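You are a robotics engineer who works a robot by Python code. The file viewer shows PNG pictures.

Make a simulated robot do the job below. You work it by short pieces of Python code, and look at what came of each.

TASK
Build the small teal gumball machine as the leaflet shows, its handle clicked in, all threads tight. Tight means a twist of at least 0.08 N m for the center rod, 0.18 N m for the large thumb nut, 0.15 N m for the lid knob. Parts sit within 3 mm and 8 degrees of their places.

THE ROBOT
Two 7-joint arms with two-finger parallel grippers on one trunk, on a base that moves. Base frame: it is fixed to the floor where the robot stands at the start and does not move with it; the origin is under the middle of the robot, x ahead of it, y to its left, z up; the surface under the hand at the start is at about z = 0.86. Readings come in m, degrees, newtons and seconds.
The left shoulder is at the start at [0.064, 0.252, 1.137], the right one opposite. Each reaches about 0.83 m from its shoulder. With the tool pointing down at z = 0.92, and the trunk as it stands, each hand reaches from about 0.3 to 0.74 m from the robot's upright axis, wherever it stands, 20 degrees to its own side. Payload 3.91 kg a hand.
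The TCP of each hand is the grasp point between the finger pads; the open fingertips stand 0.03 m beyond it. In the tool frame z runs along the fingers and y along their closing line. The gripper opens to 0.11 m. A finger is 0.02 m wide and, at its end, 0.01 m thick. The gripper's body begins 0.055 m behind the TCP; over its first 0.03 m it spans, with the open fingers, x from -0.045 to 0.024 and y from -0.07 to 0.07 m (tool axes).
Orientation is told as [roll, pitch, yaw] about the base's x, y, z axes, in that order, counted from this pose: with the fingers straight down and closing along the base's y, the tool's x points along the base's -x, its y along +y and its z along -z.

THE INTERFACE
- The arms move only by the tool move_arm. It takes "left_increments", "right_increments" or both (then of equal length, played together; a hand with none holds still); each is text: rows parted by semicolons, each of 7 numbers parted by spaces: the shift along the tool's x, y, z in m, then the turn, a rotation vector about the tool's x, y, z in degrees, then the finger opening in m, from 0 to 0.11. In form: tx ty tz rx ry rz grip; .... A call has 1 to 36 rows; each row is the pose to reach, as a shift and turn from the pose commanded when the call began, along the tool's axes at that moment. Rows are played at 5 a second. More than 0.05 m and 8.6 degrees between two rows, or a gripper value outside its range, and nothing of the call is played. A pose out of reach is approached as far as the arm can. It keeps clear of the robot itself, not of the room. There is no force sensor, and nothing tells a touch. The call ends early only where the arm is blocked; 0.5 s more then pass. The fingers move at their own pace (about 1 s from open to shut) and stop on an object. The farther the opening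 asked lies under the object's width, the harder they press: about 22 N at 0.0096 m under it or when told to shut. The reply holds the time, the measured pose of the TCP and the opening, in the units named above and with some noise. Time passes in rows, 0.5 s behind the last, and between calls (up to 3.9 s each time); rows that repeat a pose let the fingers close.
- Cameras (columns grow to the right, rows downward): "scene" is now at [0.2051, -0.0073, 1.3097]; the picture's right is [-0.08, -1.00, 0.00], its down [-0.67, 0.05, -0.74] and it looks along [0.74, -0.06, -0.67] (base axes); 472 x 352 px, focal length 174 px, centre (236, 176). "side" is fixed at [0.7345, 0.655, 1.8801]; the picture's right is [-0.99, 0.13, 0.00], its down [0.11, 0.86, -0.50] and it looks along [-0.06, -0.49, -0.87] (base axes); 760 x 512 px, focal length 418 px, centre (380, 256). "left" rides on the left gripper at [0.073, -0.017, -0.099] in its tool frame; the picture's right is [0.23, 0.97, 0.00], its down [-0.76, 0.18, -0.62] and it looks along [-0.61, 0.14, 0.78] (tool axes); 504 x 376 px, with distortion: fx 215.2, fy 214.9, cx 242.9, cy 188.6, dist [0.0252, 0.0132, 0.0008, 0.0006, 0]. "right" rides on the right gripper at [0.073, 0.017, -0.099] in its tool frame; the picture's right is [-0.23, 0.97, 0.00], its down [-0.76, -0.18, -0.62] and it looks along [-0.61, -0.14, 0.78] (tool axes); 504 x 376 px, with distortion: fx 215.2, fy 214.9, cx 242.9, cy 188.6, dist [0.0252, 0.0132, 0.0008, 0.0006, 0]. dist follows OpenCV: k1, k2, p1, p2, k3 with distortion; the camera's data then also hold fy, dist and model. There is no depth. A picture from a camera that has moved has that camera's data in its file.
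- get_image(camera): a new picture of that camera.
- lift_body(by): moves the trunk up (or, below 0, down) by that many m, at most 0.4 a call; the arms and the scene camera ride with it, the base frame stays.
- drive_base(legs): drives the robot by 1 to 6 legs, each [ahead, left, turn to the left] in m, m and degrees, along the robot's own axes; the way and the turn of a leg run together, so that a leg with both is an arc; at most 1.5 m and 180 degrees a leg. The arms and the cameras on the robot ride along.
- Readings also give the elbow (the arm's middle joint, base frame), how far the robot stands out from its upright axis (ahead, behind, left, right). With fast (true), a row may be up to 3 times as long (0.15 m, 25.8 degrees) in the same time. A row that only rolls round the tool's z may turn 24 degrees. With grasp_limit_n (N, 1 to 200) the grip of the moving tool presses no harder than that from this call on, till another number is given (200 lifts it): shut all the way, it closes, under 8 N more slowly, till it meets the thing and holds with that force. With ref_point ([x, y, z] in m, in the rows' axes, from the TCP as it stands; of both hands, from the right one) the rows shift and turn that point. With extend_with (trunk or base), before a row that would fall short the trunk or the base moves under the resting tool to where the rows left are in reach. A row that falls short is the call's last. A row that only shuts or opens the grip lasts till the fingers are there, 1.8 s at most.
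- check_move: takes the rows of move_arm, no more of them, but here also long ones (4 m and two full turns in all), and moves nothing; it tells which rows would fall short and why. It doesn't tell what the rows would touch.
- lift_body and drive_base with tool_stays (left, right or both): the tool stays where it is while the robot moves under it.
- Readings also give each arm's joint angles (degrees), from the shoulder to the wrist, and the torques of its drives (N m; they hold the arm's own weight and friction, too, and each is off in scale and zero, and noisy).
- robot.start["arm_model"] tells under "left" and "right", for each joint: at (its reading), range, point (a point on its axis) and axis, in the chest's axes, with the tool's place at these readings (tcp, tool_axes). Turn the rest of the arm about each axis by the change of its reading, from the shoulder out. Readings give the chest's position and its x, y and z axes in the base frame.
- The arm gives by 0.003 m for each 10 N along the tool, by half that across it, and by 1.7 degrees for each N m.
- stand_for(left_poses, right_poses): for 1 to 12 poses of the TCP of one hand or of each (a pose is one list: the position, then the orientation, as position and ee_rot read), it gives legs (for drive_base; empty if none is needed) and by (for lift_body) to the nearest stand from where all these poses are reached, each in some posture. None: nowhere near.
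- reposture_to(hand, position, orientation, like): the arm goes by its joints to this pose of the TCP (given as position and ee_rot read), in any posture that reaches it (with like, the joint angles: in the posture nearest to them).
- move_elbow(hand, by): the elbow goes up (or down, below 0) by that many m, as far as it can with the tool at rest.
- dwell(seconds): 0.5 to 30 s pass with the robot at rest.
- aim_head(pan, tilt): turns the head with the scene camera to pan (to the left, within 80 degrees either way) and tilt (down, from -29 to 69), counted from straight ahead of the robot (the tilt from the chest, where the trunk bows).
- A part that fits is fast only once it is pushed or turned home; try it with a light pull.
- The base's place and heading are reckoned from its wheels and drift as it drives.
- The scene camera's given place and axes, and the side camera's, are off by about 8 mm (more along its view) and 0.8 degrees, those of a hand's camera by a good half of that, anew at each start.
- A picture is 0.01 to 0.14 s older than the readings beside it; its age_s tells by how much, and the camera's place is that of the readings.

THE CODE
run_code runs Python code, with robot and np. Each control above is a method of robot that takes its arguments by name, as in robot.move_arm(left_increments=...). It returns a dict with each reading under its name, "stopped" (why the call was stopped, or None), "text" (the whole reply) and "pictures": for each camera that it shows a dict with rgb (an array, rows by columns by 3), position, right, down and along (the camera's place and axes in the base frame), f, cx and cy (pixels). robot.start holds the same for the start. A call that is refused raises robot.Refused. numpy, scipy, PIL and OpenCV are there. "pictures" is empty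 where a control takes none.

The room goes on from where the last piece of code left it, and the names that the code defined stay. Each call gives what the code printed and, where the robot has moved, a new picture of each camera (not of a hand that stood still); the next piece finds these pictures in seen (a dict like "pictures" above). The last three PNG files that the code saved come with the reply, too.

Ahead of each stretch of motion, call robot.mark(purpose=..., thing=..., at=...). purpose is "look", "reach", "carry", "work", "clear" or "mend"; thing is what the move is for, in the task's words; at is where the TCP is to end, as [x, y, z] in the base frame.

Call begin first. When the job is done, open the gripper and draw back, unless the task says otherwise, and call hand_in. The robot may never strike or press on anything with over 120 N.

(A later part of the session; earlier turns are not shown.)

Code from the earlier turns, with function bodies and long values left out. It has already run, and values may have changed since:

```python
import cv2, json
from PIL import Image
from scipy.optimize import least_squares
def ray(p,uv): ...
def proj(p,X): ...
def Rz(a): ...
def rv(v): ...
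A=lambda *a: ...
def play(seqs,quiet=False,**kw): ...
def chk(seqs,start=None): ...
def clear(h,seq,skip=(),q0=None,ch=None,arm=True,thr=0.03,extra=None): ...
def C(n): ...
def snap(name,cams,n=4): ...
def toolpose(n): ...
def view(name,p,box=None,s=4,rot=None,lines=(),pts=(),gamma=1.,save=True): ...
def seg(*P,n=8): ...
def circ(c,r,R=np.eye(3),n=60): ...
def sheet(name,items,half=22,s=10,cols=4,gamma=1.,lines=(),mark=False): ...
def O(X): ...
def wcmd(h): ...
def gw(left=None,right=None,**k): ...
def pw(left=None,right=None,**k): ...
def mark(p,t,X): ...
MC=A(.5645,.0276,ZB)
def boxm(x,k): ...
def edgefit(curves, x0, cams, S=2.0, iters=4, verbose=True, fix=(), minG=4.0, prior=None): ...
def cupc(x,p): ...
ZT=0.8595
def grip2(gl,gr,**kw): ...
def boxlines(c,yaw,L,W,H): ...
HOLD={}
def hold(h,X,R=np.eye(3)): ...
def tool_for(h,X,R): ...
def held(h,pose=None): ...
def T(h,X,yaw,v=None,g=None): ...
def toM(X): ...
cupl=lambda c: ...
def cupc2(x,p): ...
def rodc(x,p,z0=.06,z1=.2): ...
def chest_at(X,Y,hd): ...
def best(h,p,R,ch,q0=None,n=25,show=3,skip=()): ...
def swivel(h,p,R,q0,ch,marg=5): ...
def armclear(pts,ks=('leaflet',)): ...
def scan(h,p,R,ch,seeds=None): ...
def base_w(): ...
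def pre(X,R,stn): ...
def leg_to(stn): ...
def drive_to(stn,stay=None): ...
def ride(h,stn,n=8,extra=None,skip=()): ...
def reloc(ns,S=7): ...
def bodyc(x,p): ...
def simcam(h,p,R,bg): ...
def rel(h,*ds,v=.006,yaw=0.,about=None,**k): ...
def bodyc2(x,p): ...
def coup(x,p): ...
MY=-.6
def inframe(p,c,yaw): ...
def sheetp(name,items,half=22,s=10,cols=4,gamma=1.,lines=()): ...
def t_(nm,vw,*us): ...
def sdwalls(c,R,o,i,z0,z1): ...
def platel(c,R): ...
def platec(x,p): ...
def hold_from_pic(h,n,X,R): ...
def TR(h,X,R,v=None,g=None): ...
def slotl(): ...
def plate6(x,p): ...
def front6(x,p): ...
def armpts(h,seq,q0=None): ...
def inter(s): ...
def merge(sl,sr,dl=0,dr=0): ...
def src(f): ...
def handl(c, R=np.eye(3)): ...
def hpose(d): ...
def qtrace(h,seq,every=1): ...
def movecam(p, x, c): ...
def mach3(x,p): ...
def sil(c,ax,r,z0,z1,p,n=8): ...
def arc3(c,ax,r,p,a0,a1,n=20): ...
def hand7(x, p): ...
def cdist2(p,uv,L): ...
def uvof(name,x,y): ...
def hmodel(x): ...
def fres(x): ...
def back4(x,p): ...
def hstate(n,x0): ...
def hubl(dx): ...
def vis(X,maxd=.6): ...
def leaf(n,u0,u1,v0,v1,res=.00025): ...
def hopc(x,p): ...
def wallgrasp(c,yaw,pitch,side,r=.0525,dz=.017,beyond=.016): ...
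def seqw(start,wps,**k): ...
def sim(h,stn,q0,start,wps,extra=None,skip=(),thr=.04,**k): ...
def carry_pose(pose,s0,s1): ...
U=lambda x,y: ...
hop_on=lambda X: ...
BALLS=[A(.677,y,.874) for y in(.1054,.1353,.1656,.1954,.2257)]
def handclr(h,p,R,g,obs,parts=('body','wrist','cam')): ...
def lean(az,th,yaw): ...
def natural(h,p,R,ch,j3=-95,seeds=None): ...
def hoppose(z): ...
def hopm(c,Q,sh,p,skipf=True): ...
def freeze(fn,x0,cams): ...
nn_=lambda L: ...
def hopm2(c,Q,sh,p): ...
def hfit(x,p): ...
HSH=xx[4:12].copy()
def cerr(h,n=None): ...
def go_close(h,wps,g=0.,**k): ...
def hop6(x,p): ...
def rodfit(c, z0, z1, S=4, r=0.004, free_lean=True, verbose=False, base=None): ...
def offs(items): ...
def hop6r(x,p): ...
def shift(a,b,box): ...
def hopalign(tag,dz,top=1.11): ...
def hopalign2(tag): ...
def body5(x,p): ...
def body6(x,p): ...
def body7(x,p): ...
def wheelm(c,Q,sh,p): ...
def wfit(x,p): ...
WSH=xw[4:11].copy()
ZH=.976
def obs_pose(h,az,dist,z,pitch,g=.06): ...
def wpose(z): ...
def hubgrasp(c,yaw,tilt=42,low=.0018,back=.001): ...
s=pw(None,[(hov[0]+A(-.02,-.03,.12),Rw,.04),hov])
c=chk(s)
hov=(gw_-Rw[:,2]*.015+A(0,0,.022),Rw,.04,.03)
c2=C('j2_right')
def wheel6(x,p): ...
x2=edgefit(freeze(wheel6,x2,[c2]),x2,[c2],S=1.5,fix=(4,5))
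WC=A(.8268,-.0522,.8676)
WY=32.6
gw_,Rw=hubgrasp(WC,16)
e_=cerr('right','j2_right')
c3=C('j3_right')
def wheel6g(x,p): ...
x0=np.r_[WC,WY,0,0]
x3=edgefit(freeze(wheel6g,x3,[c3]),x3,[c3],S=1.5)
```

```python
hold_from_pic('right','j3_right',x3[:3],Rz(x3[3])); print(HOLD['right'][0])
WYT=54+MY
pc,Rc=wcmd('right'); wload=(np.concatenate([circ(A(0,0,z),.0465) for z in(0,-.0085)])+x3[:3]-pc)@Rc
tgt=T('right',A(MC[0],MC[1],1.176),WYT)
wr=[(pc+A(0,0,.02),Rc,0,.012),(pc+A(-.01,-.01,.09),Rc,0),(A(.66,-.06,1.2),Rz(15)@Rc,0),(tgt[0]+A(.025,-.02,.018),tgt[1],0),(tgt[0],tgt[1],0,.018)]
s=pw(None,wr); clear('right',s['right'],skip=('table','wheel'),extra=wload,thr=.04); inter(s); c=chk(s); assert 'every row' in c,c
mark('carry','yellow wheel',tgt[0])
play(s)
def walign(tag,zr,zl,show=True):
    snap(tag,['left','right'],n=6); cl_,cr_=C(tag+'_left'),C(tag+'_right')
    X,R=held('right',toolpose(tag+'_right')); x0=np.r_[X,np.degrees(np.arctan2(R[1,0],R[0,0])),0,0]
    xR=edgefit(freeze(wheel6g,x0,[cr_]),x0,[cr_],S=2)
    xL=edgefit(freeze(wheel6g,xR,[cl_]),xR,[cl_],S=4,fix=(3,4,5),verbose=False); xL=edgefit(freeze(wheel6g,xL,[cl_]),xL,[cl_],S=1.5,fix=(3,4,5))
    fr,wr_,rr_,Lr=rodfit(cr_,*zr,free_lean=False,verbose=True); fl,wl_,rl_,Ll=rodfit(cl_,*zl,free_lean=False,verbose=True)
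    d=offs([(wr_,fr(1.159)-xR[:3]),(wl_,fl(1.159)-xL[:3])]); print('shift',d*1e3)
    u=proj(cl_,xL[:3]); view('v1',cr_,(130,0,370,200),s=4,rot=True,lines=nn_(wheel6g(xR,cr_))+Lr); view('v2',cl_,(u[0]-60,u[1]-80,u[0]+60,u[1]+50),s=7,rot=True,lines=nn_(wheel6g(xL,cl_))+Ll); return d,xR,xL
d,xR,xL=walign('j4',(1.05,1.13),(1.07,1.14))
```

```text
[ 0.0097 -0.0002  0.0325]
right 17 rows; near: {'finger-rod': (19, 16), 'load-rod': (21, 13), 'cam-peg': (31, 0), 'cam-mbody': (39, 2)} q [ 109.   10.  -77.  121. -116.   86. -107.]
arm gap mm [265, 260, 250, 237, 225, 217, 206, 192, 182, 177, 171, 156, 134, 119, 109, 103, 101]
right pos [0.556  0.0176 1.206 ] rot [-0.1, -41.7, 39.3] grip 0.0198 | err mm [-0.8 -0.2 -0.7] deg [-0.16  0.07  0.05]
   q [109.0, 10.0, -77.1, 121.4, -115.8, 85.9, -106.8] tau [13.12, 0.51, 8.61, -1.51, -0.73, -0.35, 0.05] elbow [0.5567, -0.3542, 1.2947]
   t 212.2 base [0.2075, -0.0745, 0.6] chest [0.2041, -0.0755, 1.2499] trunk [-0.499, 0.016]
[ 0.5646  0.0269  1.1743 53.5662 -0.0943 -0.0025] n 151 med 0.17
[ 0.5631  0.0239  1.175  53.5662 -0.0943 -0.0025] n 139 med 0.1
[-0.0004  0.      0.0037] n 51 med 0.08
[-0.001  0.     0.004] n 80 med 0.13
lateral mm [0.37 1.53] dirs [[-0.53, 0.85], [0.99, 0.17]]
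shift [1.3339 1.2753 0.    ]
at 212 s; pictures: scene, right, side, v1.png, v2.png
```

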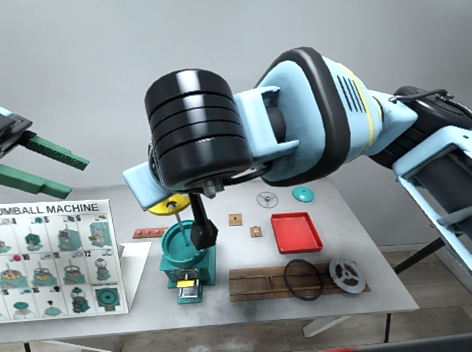

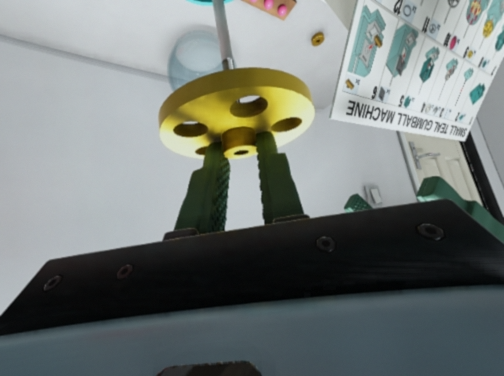

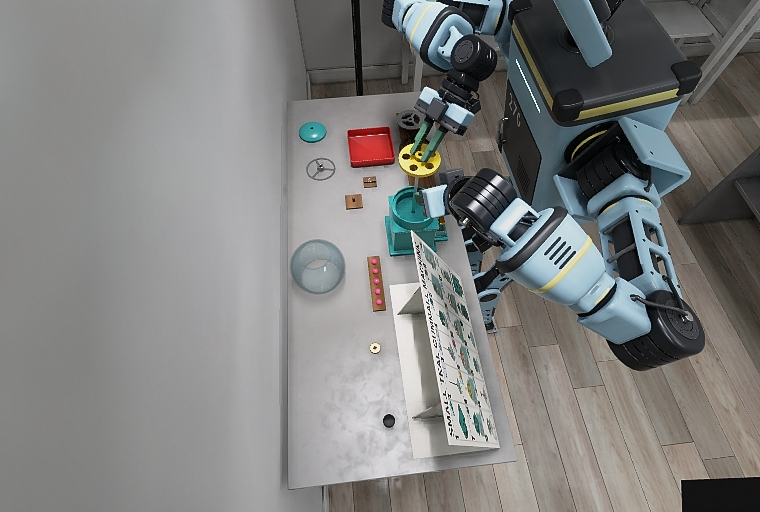

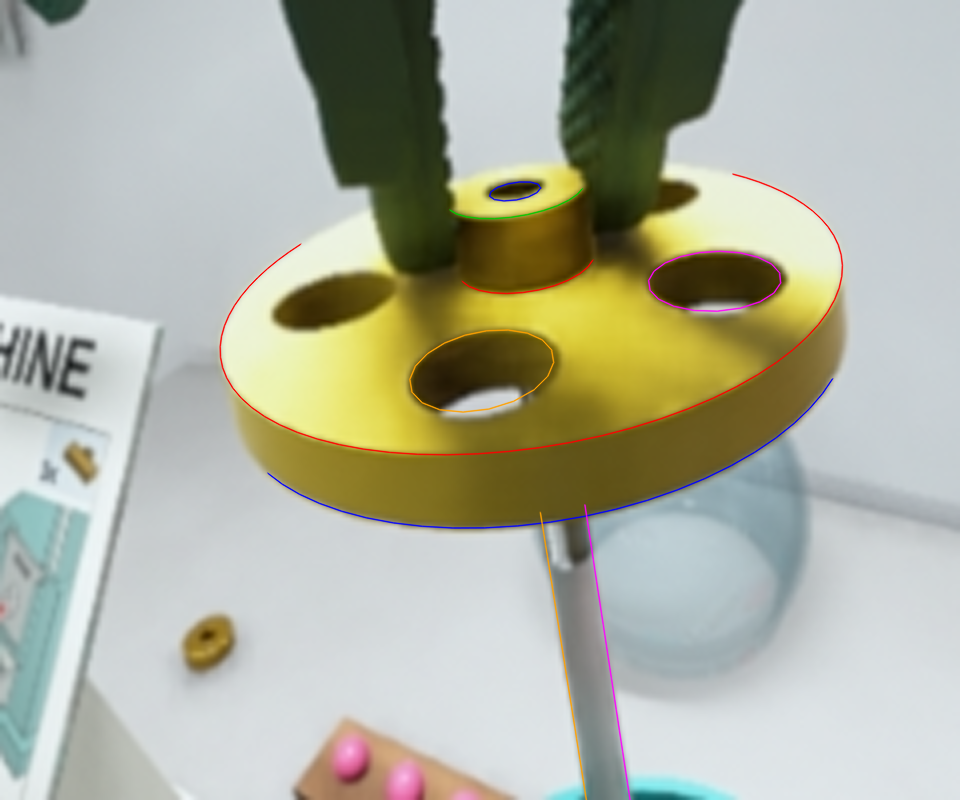

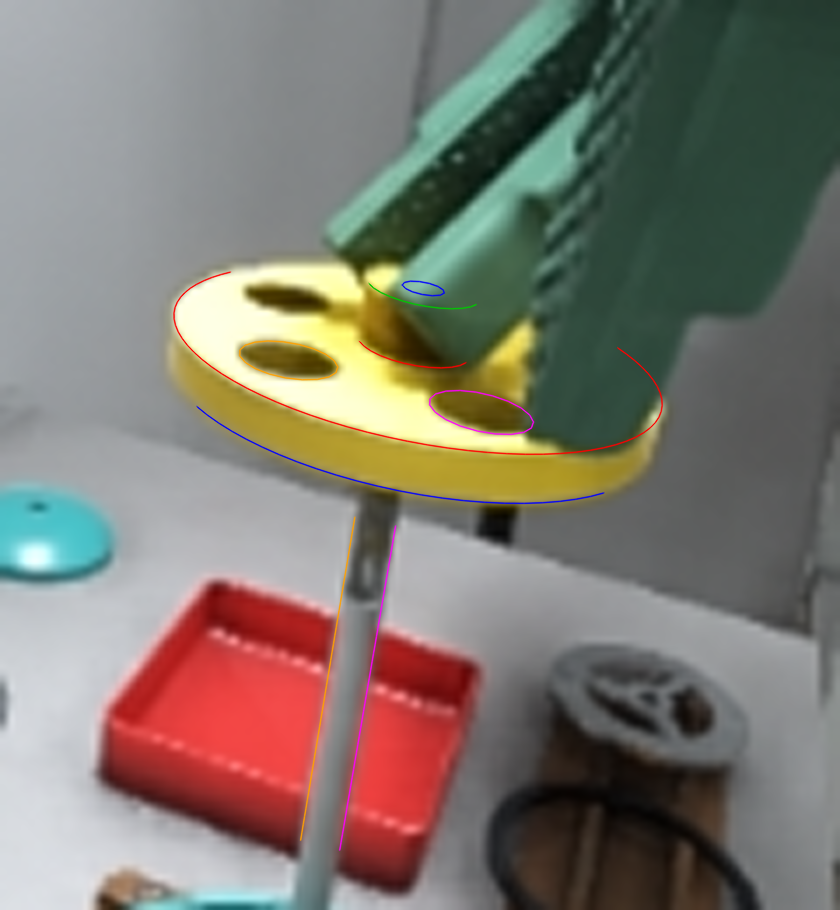

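```python
rel('right',A(.0013,.0012,-.0045),v=.004)
d,xR,xL=walign('j5',(1.05,1.125),(1.07,1.135))
```

```text
right pos [0.558  0.0173 1.2016] rot [-0.1, -41.7, 39.2] grip 0.0198 | err mm [-0.1 -1.7 -0.6] deg [-0.16  0.07 -0.05]
   q [108.6, 10.0, -77.6, 121.3, -116.5, 85.6, -106.8] tau [13.43, -0.16, 8.88, -1.08, -0.63, -0.32, 0.08] elbow [0.5542, -0.3522, 1.2909]
   t 213.5 base [0.2075, -0.0745, 0.6] chest [0.2041, -0.0756, 1.2499] trunk [-0.499, 0.016]
[ 0.5667  0.028   1.1709 53.4745 -0.028  -0.1127] n 153 med 0.18
[ 0.5641  0.0258  1.1706 53.4745 -0.028  -0.1127] n 134 med 0.12
[-0.0012  0.      0.0037] n 53 med 0.18
[-0.001  0.     0.004] n 80 med 0.12
lateral mm [-0.32  0.26] dirs [[-0.53, 0.85], [0.99, 0.17]]
shift [ 0.2959 -0.1956  0.    ]
at 213 s; pictures: scene, right, side, v1.png, v2.png
```

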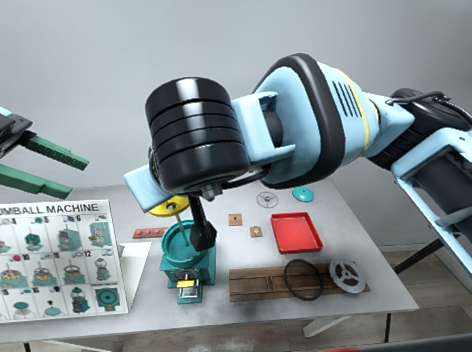

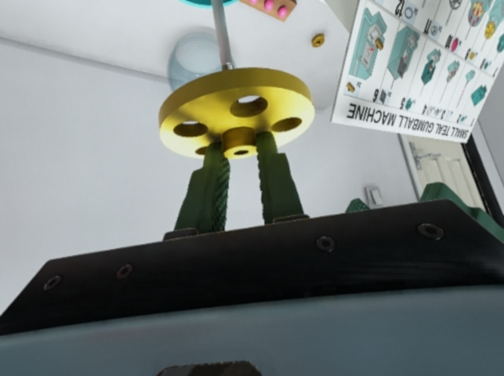

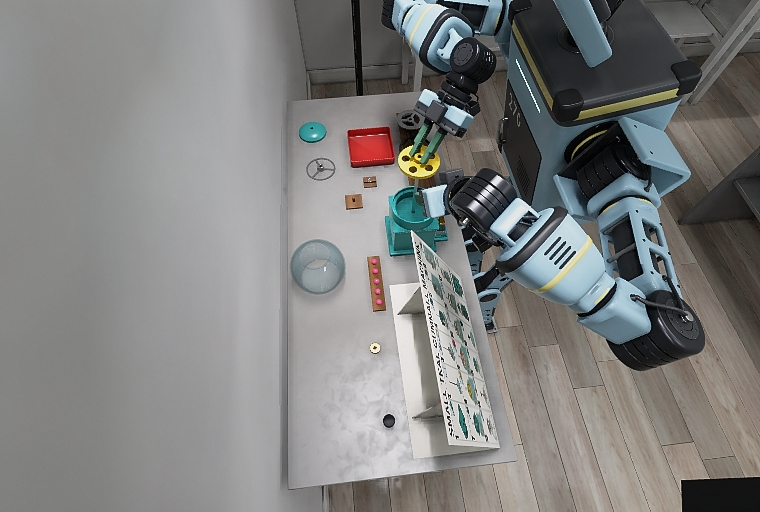

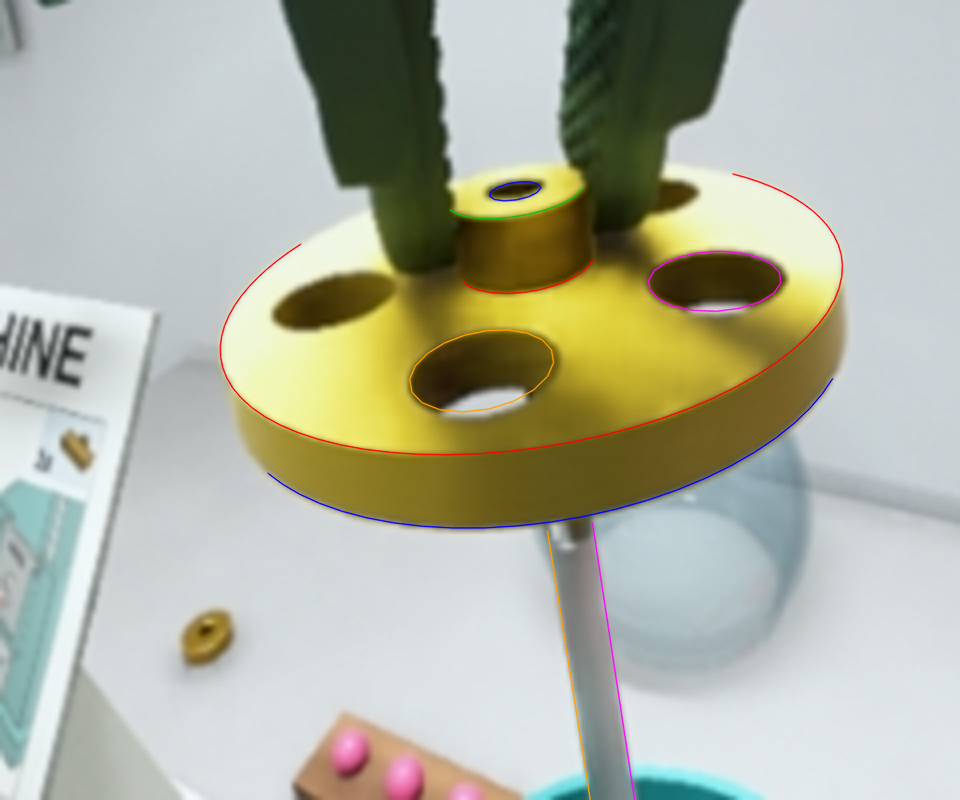

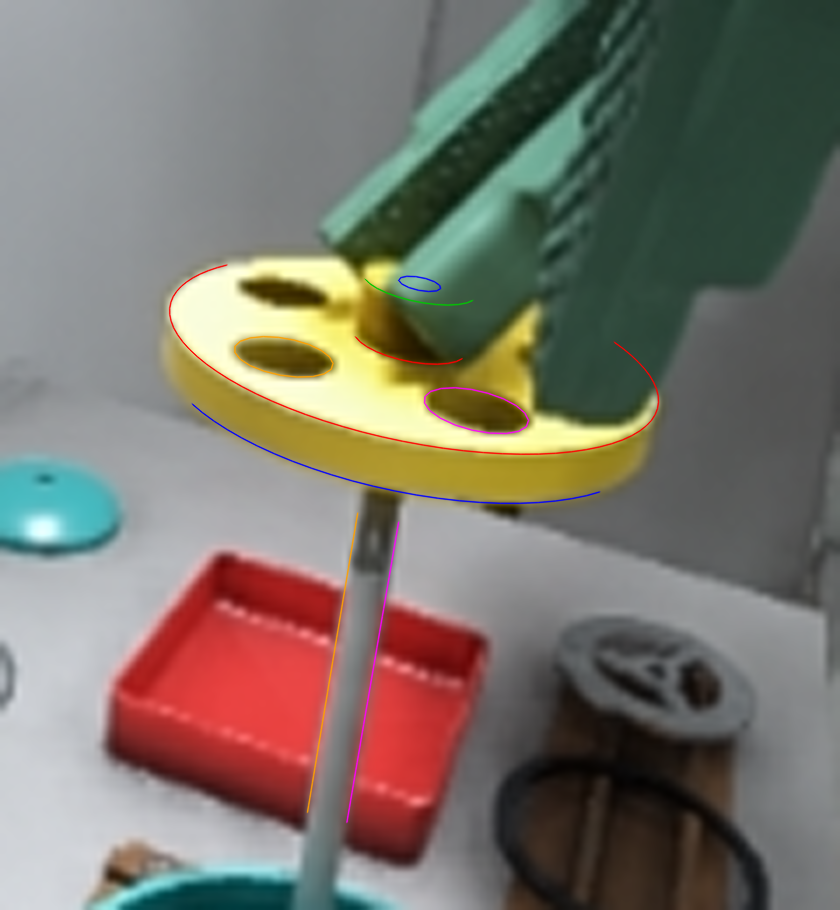

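```python
rel('right',A(.0002,-.0001,-.012),v=.003)
d,xR,xL=walign('j6',(1.04,1.11),(1.06,1.12))
```

```text
right pos [0.5577 0.0165 1.1899] rot [-0.1, -41.7, 39.2] grip 0.0198 | err mm [-0.6 -2.4 -0.3] deg [-0.16  0.07 -0.05]
   q [107.6, 10.0, -78.9, 121.9, -118.1, 85.1, -106.1] tau [13.16, 0.61, 8.59, -0.88, -0.79, -0.35, 0.07] elbow [0.5552, -0.3539, 1.2904]
   t 215.1 base [0.2075, -0.0745, 0.6] chest [0.2042, -0.0755, 1.2499] trunk [-0.499, 0.016]
[ 0.5656  0.0275  1.1594 53.3507 -0.0019 -0.0127] n 151 med 0.15
[ 0.564   0.0256  1.1594 53.3507 -0.0019 -0.0127] n 142 med 0.09
[-0.0012  0.      0.0038] n 54 med 0.18
[-0.001  0.     0.004] n 78 med 0.07
lateral mm [-0.48  0.32] dirs [[-0.53, 0.85], [0.99, 0.17]]
shift [ 0.3856 -0.3243  0.    ]
at 215 s; pictures: scene, right, side, v1.png, v2.png
```

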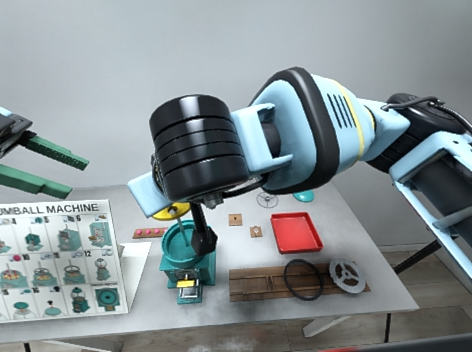

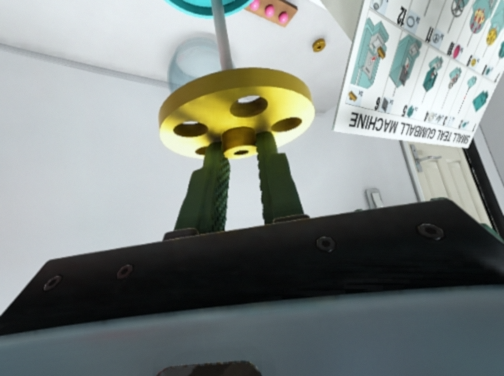

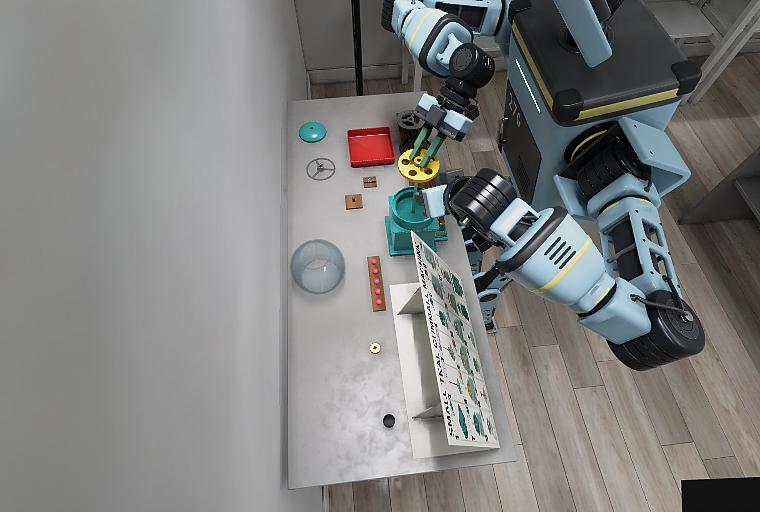

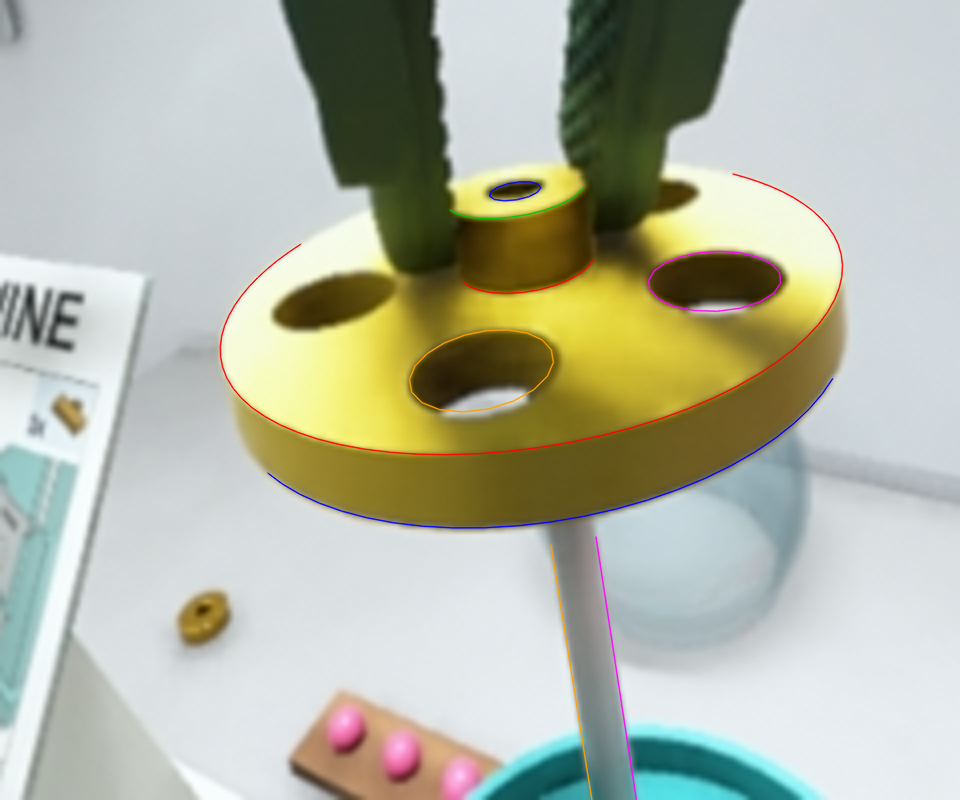

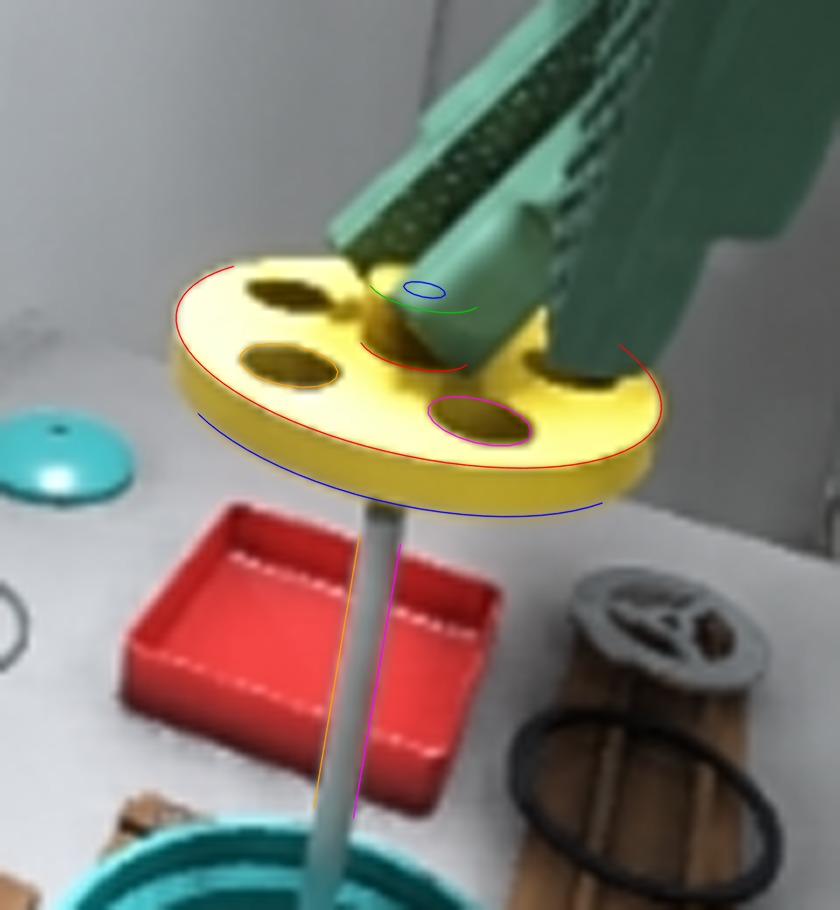

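```python
pc,Rc=wcmd('right'); dz=xR[2]-1.013
gw(None,[(pc+A(.0003,-.0002,-.045),Rc,0,.008),(pc+A(.0003,-.0002,-dz),Rc,0,.014)])
snap('j7',['left','right'],n=6); cl_,cr_=C('j7_left'),C('j7_right')
X,R=held('right',toolpose('j7_right')); x0=np.r_[X,WYT,0,0]; xR=edgefit(freeze(wheel6g,x0,[cr_]),x0,[cr_],S=2)
print(rodfit(cl_,1.07,1.14,free_lean=False)[2])
view('v1',cr_,(100,0,400,220),s=4,rot=True); view('v2',cl_,(160,0,320,160),s=5,rot=True)
```

```text
right pos [0.5585 0.0175 1.0438] rot [-0.1, -41.7, 39.2] grip 0.0198 | err mm [-0.1 -1.2  0.1] deg [-0.16  0.07 -0.05]
   q [93.5, 10.8, -95.3, 123.1, -140.7, 78.4, -100.9] tau [13.27, -0.82, 8.72, 1.71, -0.79, -0.3, 0.07] elbow [0.5576, -0.3592, 1.2017]
   t 218.4 base [0.2075, -0.0745, 0.6] chest [0.2043, -0.0755, 1.2497] trunk [-0.499, 0.016]
[ 0.5657  0.0288  1.0124 53.5198 -0.0149  0.1481] n 149 med 0.18
[-0.0011  0.      0.004 ]
at 218 s; pictures: scene, right, side, v1.png, v2.png
```

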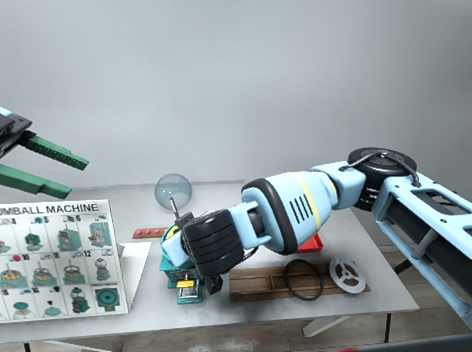

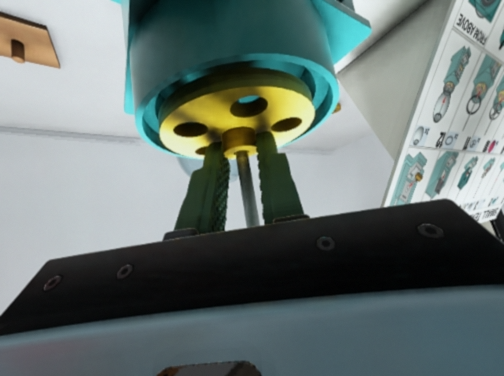

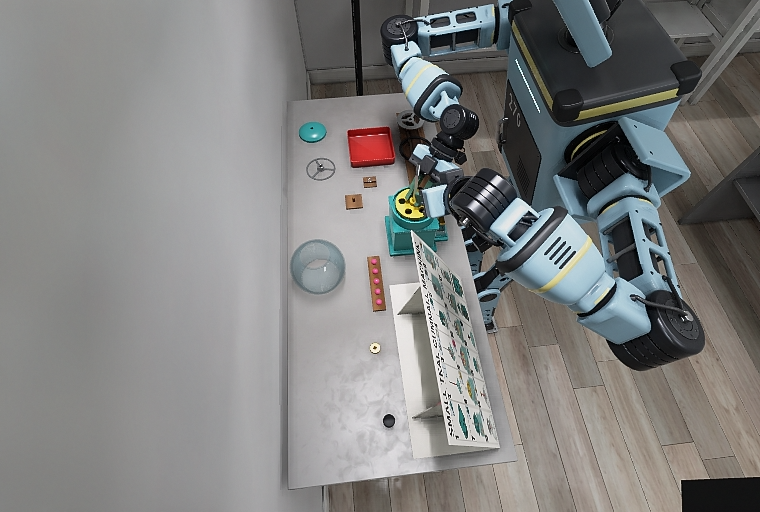

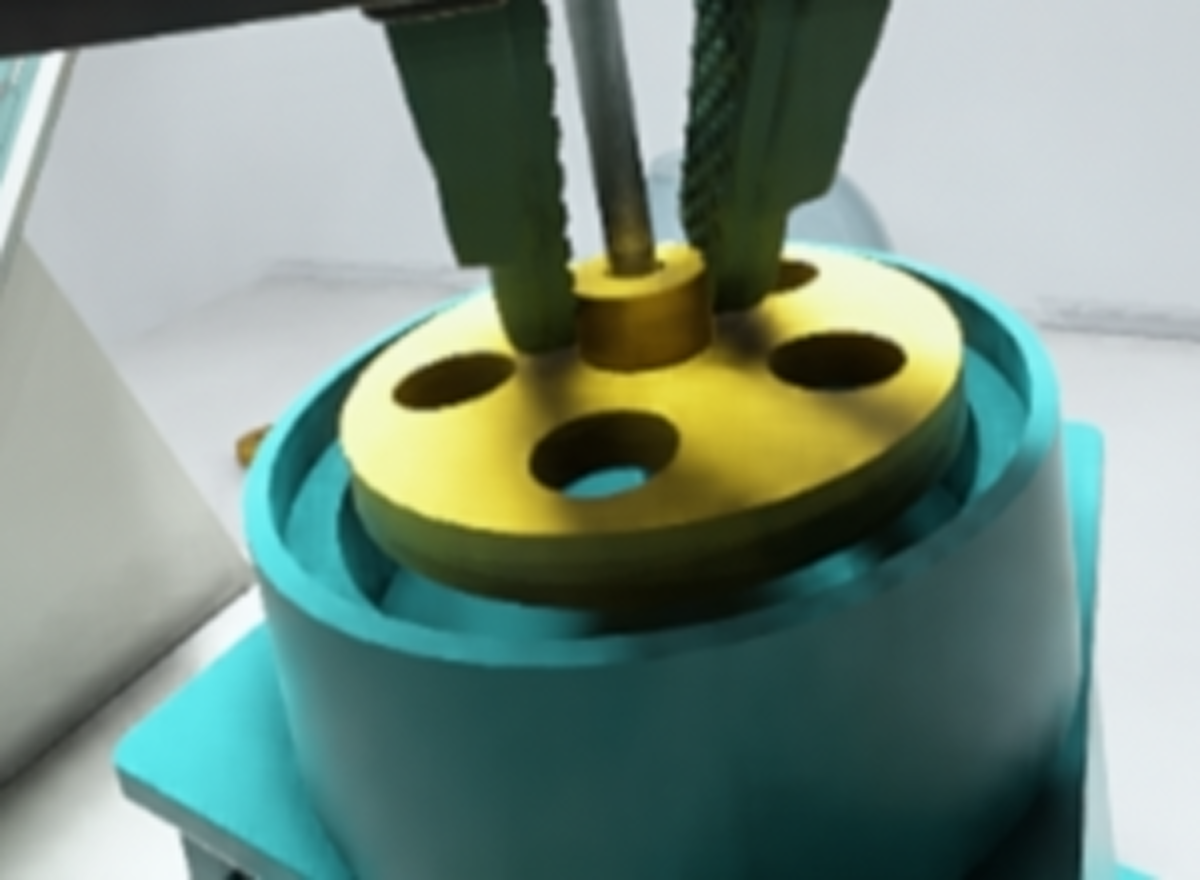

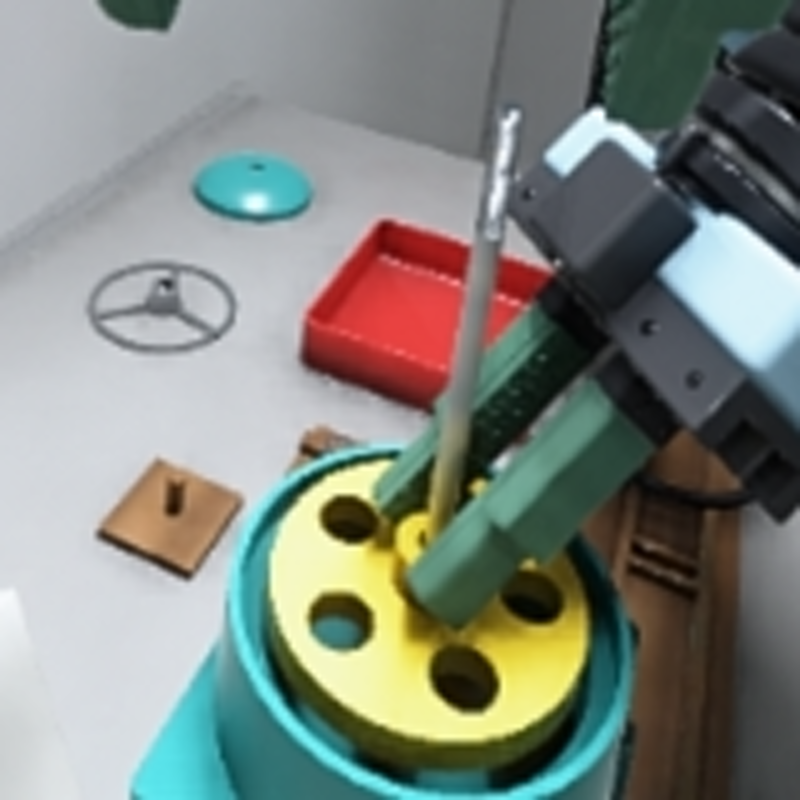

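```python
rel('right',A(-.0003,.0004,-.008),A(-.0003,.0004,-.0282),v=.005)
snap('j8',['left','right'],n=6); cl_,cr_=C('j8_left'),C('j8_right')
def hop_pose(c,x0=None,S=3,fix=(3,4,5)):
    x0=np.r_[MC[0],MC[1],ZH,MY,0,0] if x0 is None else x0
    fn=lambda x,p:[l if i not in(8,9) else None for i,l in enumerate(hopm2(x[:3],rv([x[4],x[5],0])@Rz(x[3]),HSH,p))]
    x=edgefit(freeze(fn,x0,[c]),x0,[c],S=S,fix=fix,verbose=False); return edgefit(freeze(fn,x,[c]),x,[c],S=1.5,fix=fix)
xh_=hop_pose(cr_); X,R=held('right',toolpose('j8_right')); print('wheel top above floor mm',(X-xh_[:3])*1e3)
view('v1',cr_,(100,0,400,220),s=4,rot=True); view('v2',cl_,(160,0,320,160),s=5,rot=True)
```

```text
right pos [0.557  0.0177 1.0162] rot [0.1, -42.0, 39.4] grip 0.0198 | err mm [-1.3 -1.4  0.7] deg [ 0.14 -0.07  0.28]
   q [90.9, 10.7, -98.3, 122.0, -145.1, 76.9, -100.1] tau [11.91, -1.43, 7.46, 1.56, -0.39, -0.43, 0.02] elbow [0.5524, -0.3551, 1.1814]
   t 220.3 base [0.2075, -0.0745, 0.6] chest [0.2041, -0.0756, 1.2498] trunk [-0.499, 0.016]
[ 0.5642  0.0273  0.976  -0.6     0.      0.    ] n 138 med 0.19
wheel top above floor mm [ 1.3896 -0.0631  8.9219]
at 220 s; pictures: scene, right, side, v1.png, v2.png
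```

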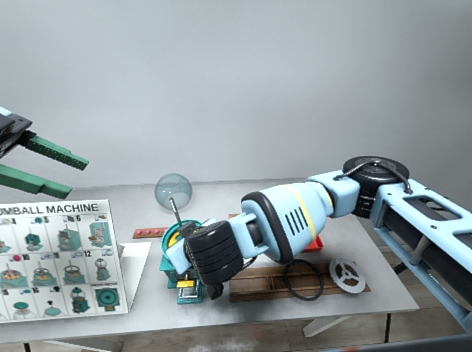

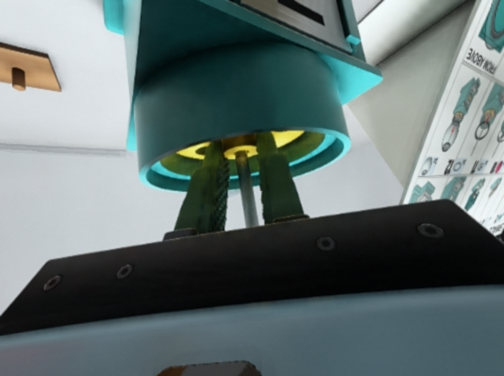

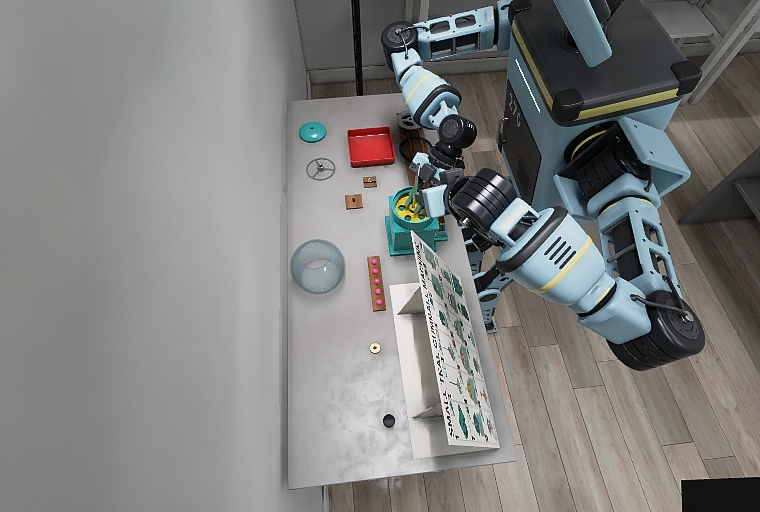

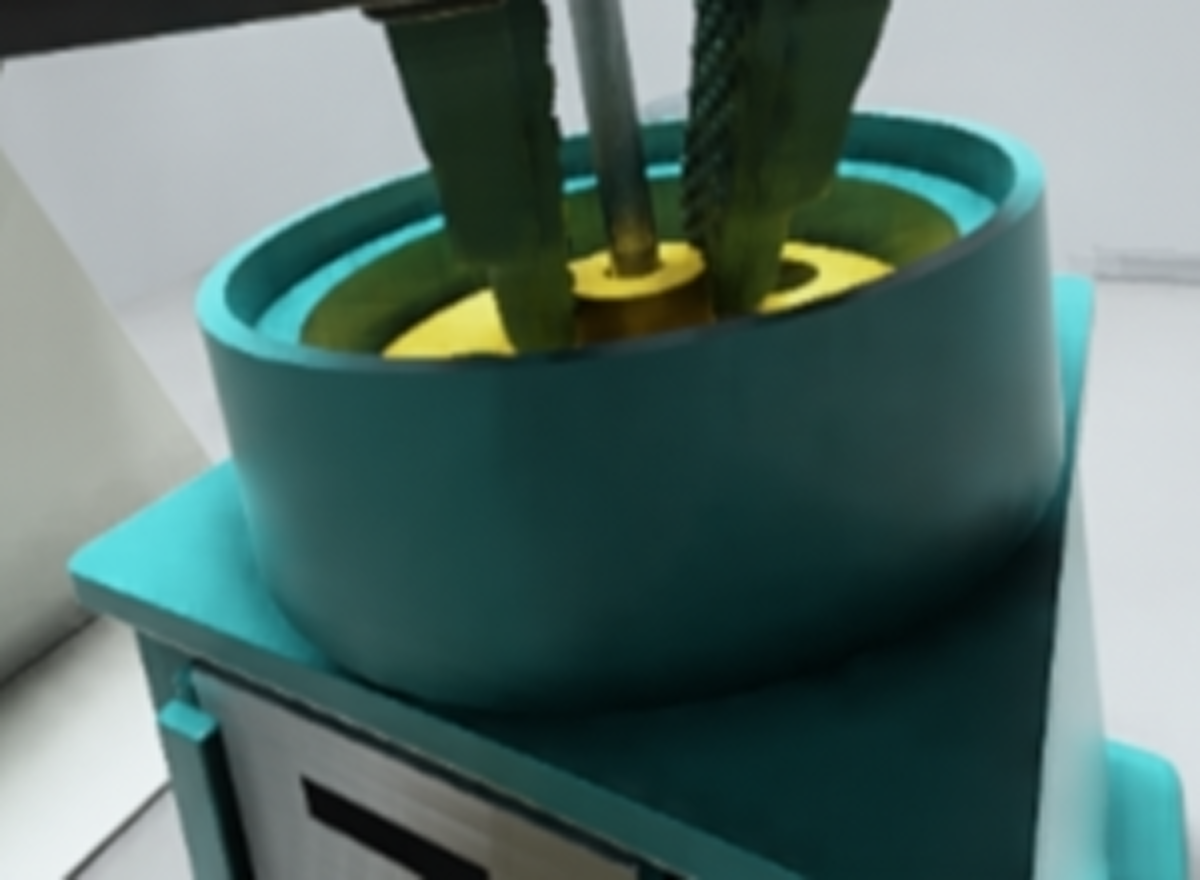

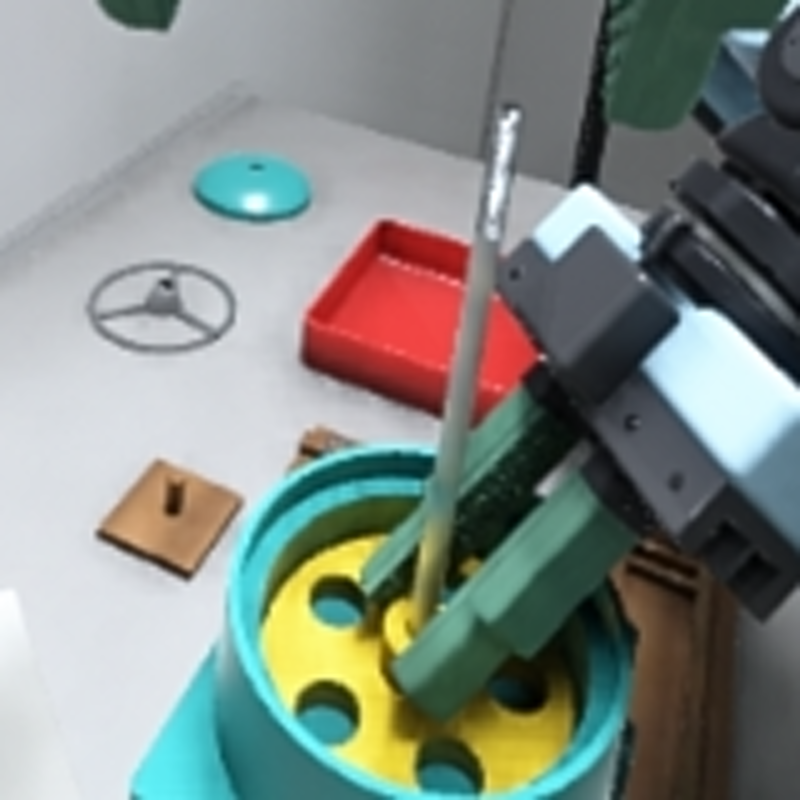

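```python
def ballc(c,r,p,a0=0,a1=360,n=24):
    v=c-p['position']; d=np.linalg.norm(v); v/=d; u=np.cross(v,A(0,0,1)); u/=np.linalg.norm(u); w=np.cross(u,v); a=np.radians(np.linspace(a0,a1,n))[:,None]
    return c-v*r*r/d+r*np.sqrt(1-(r/d)**2)*(np.cos(a)*u+np.sin(a)*w)
print(vis(BALLS[0],.4))
sheet('v1',[(n,BALLS[1]) for n in ('h4_right','c1_right','i2_left','j6_right','j0_left','h9_left')],half=40,s=6,cols=3,lines=[ballc(b,.007,C('h4_right')) for b in BALLS[:0]],mark=True)
cams=[C(n) for n in('h4_right','j6_right','j0_left','i1_left','h7_side')]
def bf(x,p):
    i=[id(c) for c in cams].index(id(p)); off=np.r_[np.zeros(2),x[6:]].reshape(-1,2)[i]
    return [ballc(A(x[0]+k*x[3]+off[0],x[1]+k*x[4]+off[1],x[2]),x[5],p) for k in range(5)]
xb=edgefit(bf,np.r_[.677,.1054,.873,0,.03,.007,np.zeros(8)],cams,S=3,fix=(2,))
ims=[]
for c in cams:
    u=np.round(proj(c,BALLS[1])).astype(int); u=np.clip(u,48,A(c['rgb'].shape[1]-48,999)).astype(int); ims.append(view('a',c,(u[0]-48,u[1]-48,u[0]+48,u[1]+48),s=3,lines=bf(xb,c),save=False))
Image.fromarray(np.concatenate(ims,1)).save('v2.png')
```

```text
[(0.2, 'c1_right'), (0.23, 'h4_right'), (0.23, 'h5_right'), (0.23, 'h6_right'), (0.23, 'h7_right'), (0.23, 'h9_right'), (0.24, 'c0_right'), (0.27, 'c4_right'), (0.27, 'e3_left'), (0.28, 'c3_right'), (0.28, 'e2_left'), (0.3, 'e1_left'), (0.31, 'j8_right'), (0.33, 'f11_right'), (0.33, 'h0_right'), (0.33, 'j7_right'), (0.34, 'a0_left'), (0.34, 'a3_left'), (0.34, 'a4_left'), (0.34, 'a5_left'), (0.34, 'a6_left'), (0.34, 'f10_right'), (0.34, 'f3_right'), (0.34, 'f4_right'), (0.34, 'f5_right'), (0.34, 'f6_right'), (0.34, 'f7_right'), (0.34, 'f8_right'), (0.34, 'f9_right'), (0.34, 'h6_left'), (0.34, 'h7_left'), (0.34, 'h7b_left'), (0.34, 'h8_left'), (0.34, 'h9_left'), (0.35, 'f2_right'), (0.35, 'h4_left'),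 (0.35, 'h5_left'), (0.37, 'h3_left'), (0.38, 'e1_right'), (0.38, 'e2_right'), (0.38, 'e3_right'), (0.38, 'i3_left')]
[ 0.6779  0.1062  0.873   0.0002  0.0301  0.0062  0.002   0.0011 -0.001  -0.001  -0.0014 -0.0007 -0.001  -0.0005] n 381 med 0.17
at 220 s; pictures: v1.png, v2.png
```

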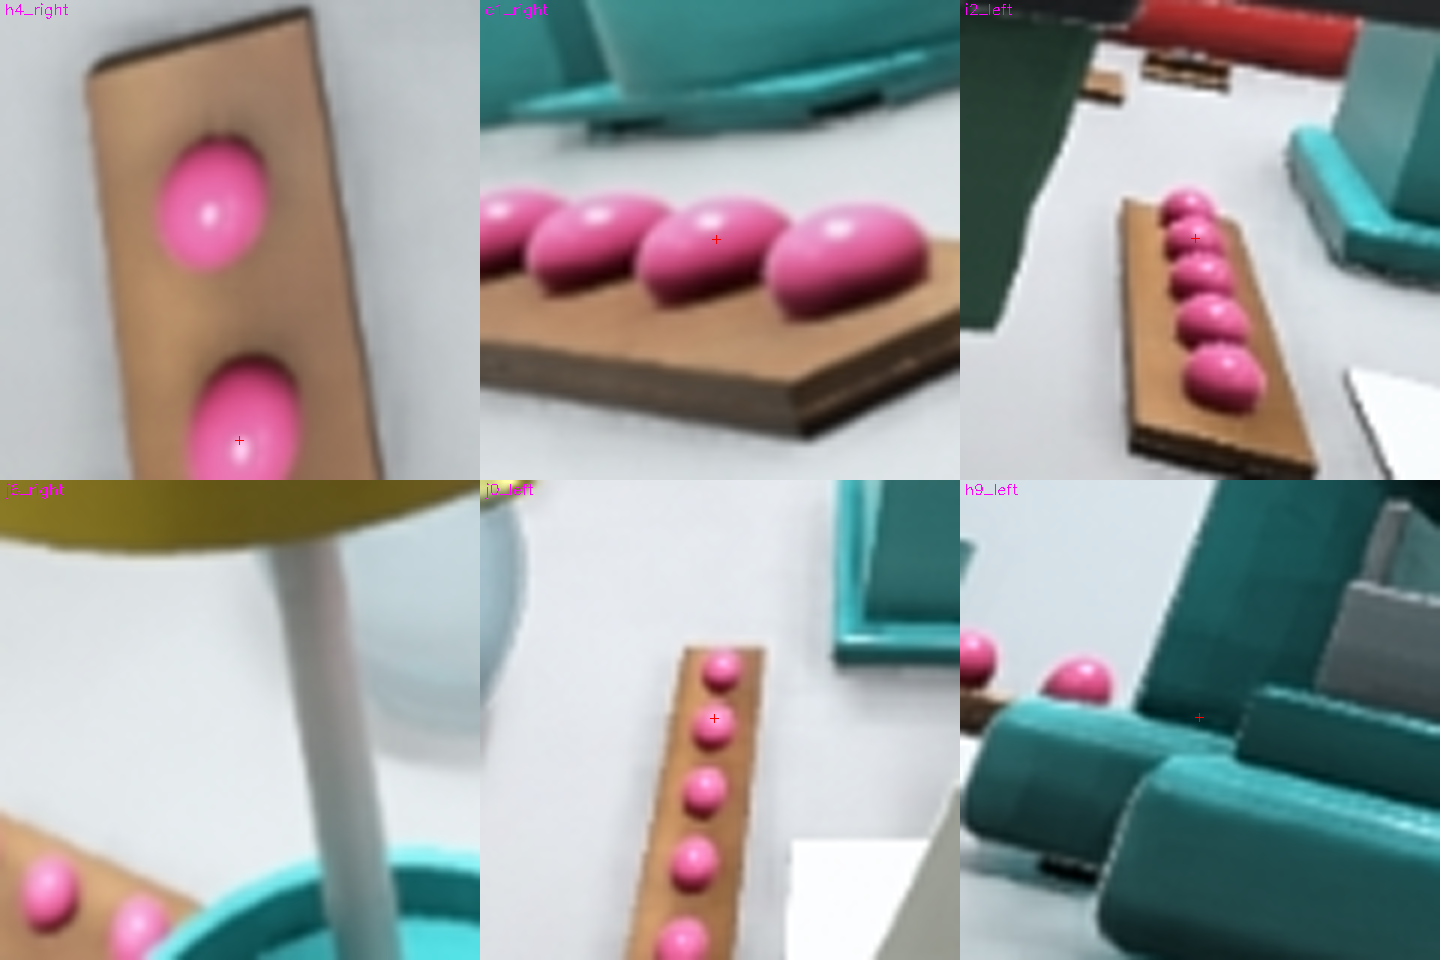

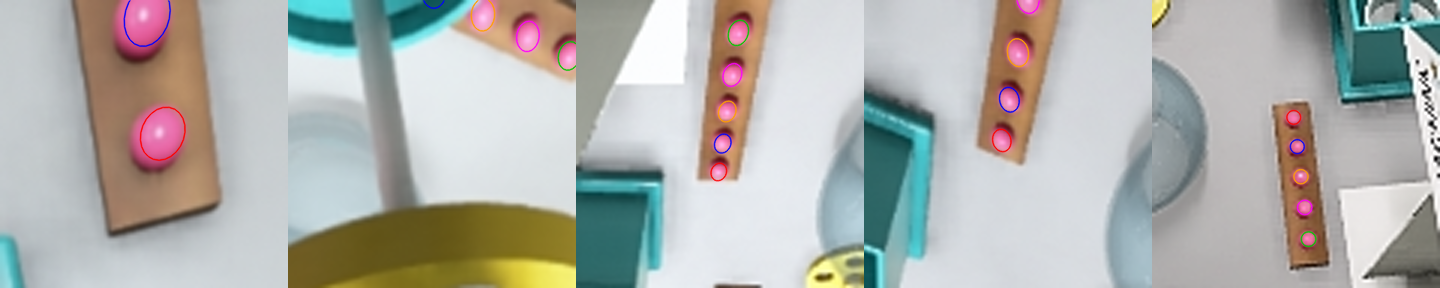

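```python
def pinkness(p):
    im=p['rgb'].astype(float); R,G,B=im[...,0],im[...,1],im[...,2]; return np.minimum((R-G)/(R+10),(B-G)/(R+10)*3+.1)
def ballfind(p,X,r=.0075,thr=.2,show=False):
    u=proj(p,X); rad=np.linalg.norm(proj(p,ballc(X,r,p))-u,axis=1).max(); k=6
    x0,y0=np.floor(u-rad*2.2).astype(int); x1,y1=np.ceil(u+rad*2.2).astype(int); x0=max(x0,0); y0=max(y0,0)
    m=cv2.resize(pinkness(p)[y0:y1,x0:x1].astype(np.float32),None,fx=k,fy=k,interpolation=cv2.INTER_CUBIC)>thr
    from scipy import ndimage as ndi
    m=ndi.binary_fill_holes(m); lab,n=ndi.label(m)
    if n==0: return None
    cm=np.array(ndi.center_of_mass(m,lab,range(1,n+1)))[:,::-1]; i=np.argmin(np.linalg.norm((cm+.5)/k-.5+[x0,y0]-u,axis=1))+1
    ct=max(cv2.findContours((lab==i).astype(np.uint8),cv2.RETR_EXTERNAL,cv2.CHAIN_APPROX_NONE)[0],key=len)[:,0].astype(float)
    uv=(ct+.5)/k-.5+[x0,y0]; v=ray(p,uv); v/=np.linalg.norm(v,axis=1,keepdims=True)
    s=least_squares(lambda n:(v@n-1)/np.sqrt(max(n@n-1,1e-6)),v.mean(0)/np.linalg.norm(v.mean(0))*1.002,loss='cauchy',f_scale=.001); n=s.x
    return n/np.linalg.norm(n),np.arccos(1/np.linalg.norm(n)),uv
for n in ('h4_right','j6_right','j0_left','i1_left','h7_side','j5_right','c0_right'):
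    p=C(n); o=[]
    for b_ in BALLS:
        u=proj(p,b_)
        if not(8<u[0]<p['rgb'].shape[1]-8 and 8<u[1]): continue
        r_=ballfind(p,b_)
        if r_ is None: continue
        v,a,uv=r_; t=(.873-p['position'][2])/v[2]; o.append('%s r%.1f'%(np.round((p['position']+t*v)[:2]*1e3,1),np.sin(a)*t*1e3))
    print(n,o)
view('v1','c1_right',(0,60,200,190),s=6,rot=True,lines=[ballc(b,.0075,C('c1_right')) for b in BALLS]+[seg(A(.662,.087,z),A(.693,.087,z),A(.693,.245,z),A(.662,.245,z),A(.662,.087,z)) for z in(ZT,.867)])
```

```text
h4_right ['[676.2 105.5] r7.8']
j6_right ['[679.3 196.1] r7.4', '[679.6 226.1] r7.3']
j0_left ['[676.5 107.7] r7.1', '[676.7 137.8] r7.1', '[677.  167.9] r7.0', '[677.4 197.4] r7.1', '[677.8 227.4] r7.3']
i1_left ['[676.6 107.1] r7.3', '[677. 137.] r7.2', '[677.5 167. ] r7.4']
h7_side ['[677.5 107.1] r7.2', '[677.5 137. ] r7.2', '[677.7 167. ] r7.2', '[678.1 197. ] r7.3', '[678.4 226.9] r7.3']
j5_right ['[680.6 226.7] r7.2']
c0_right ['[687.9 130.8] r15.0', '[674.4 128.2] r17.8', '[693.5 190.6] r22.8', '[684.  201.8] r15.9', '[669.  192.4] r13.1']
at 220 s; pictures: v1.png
```

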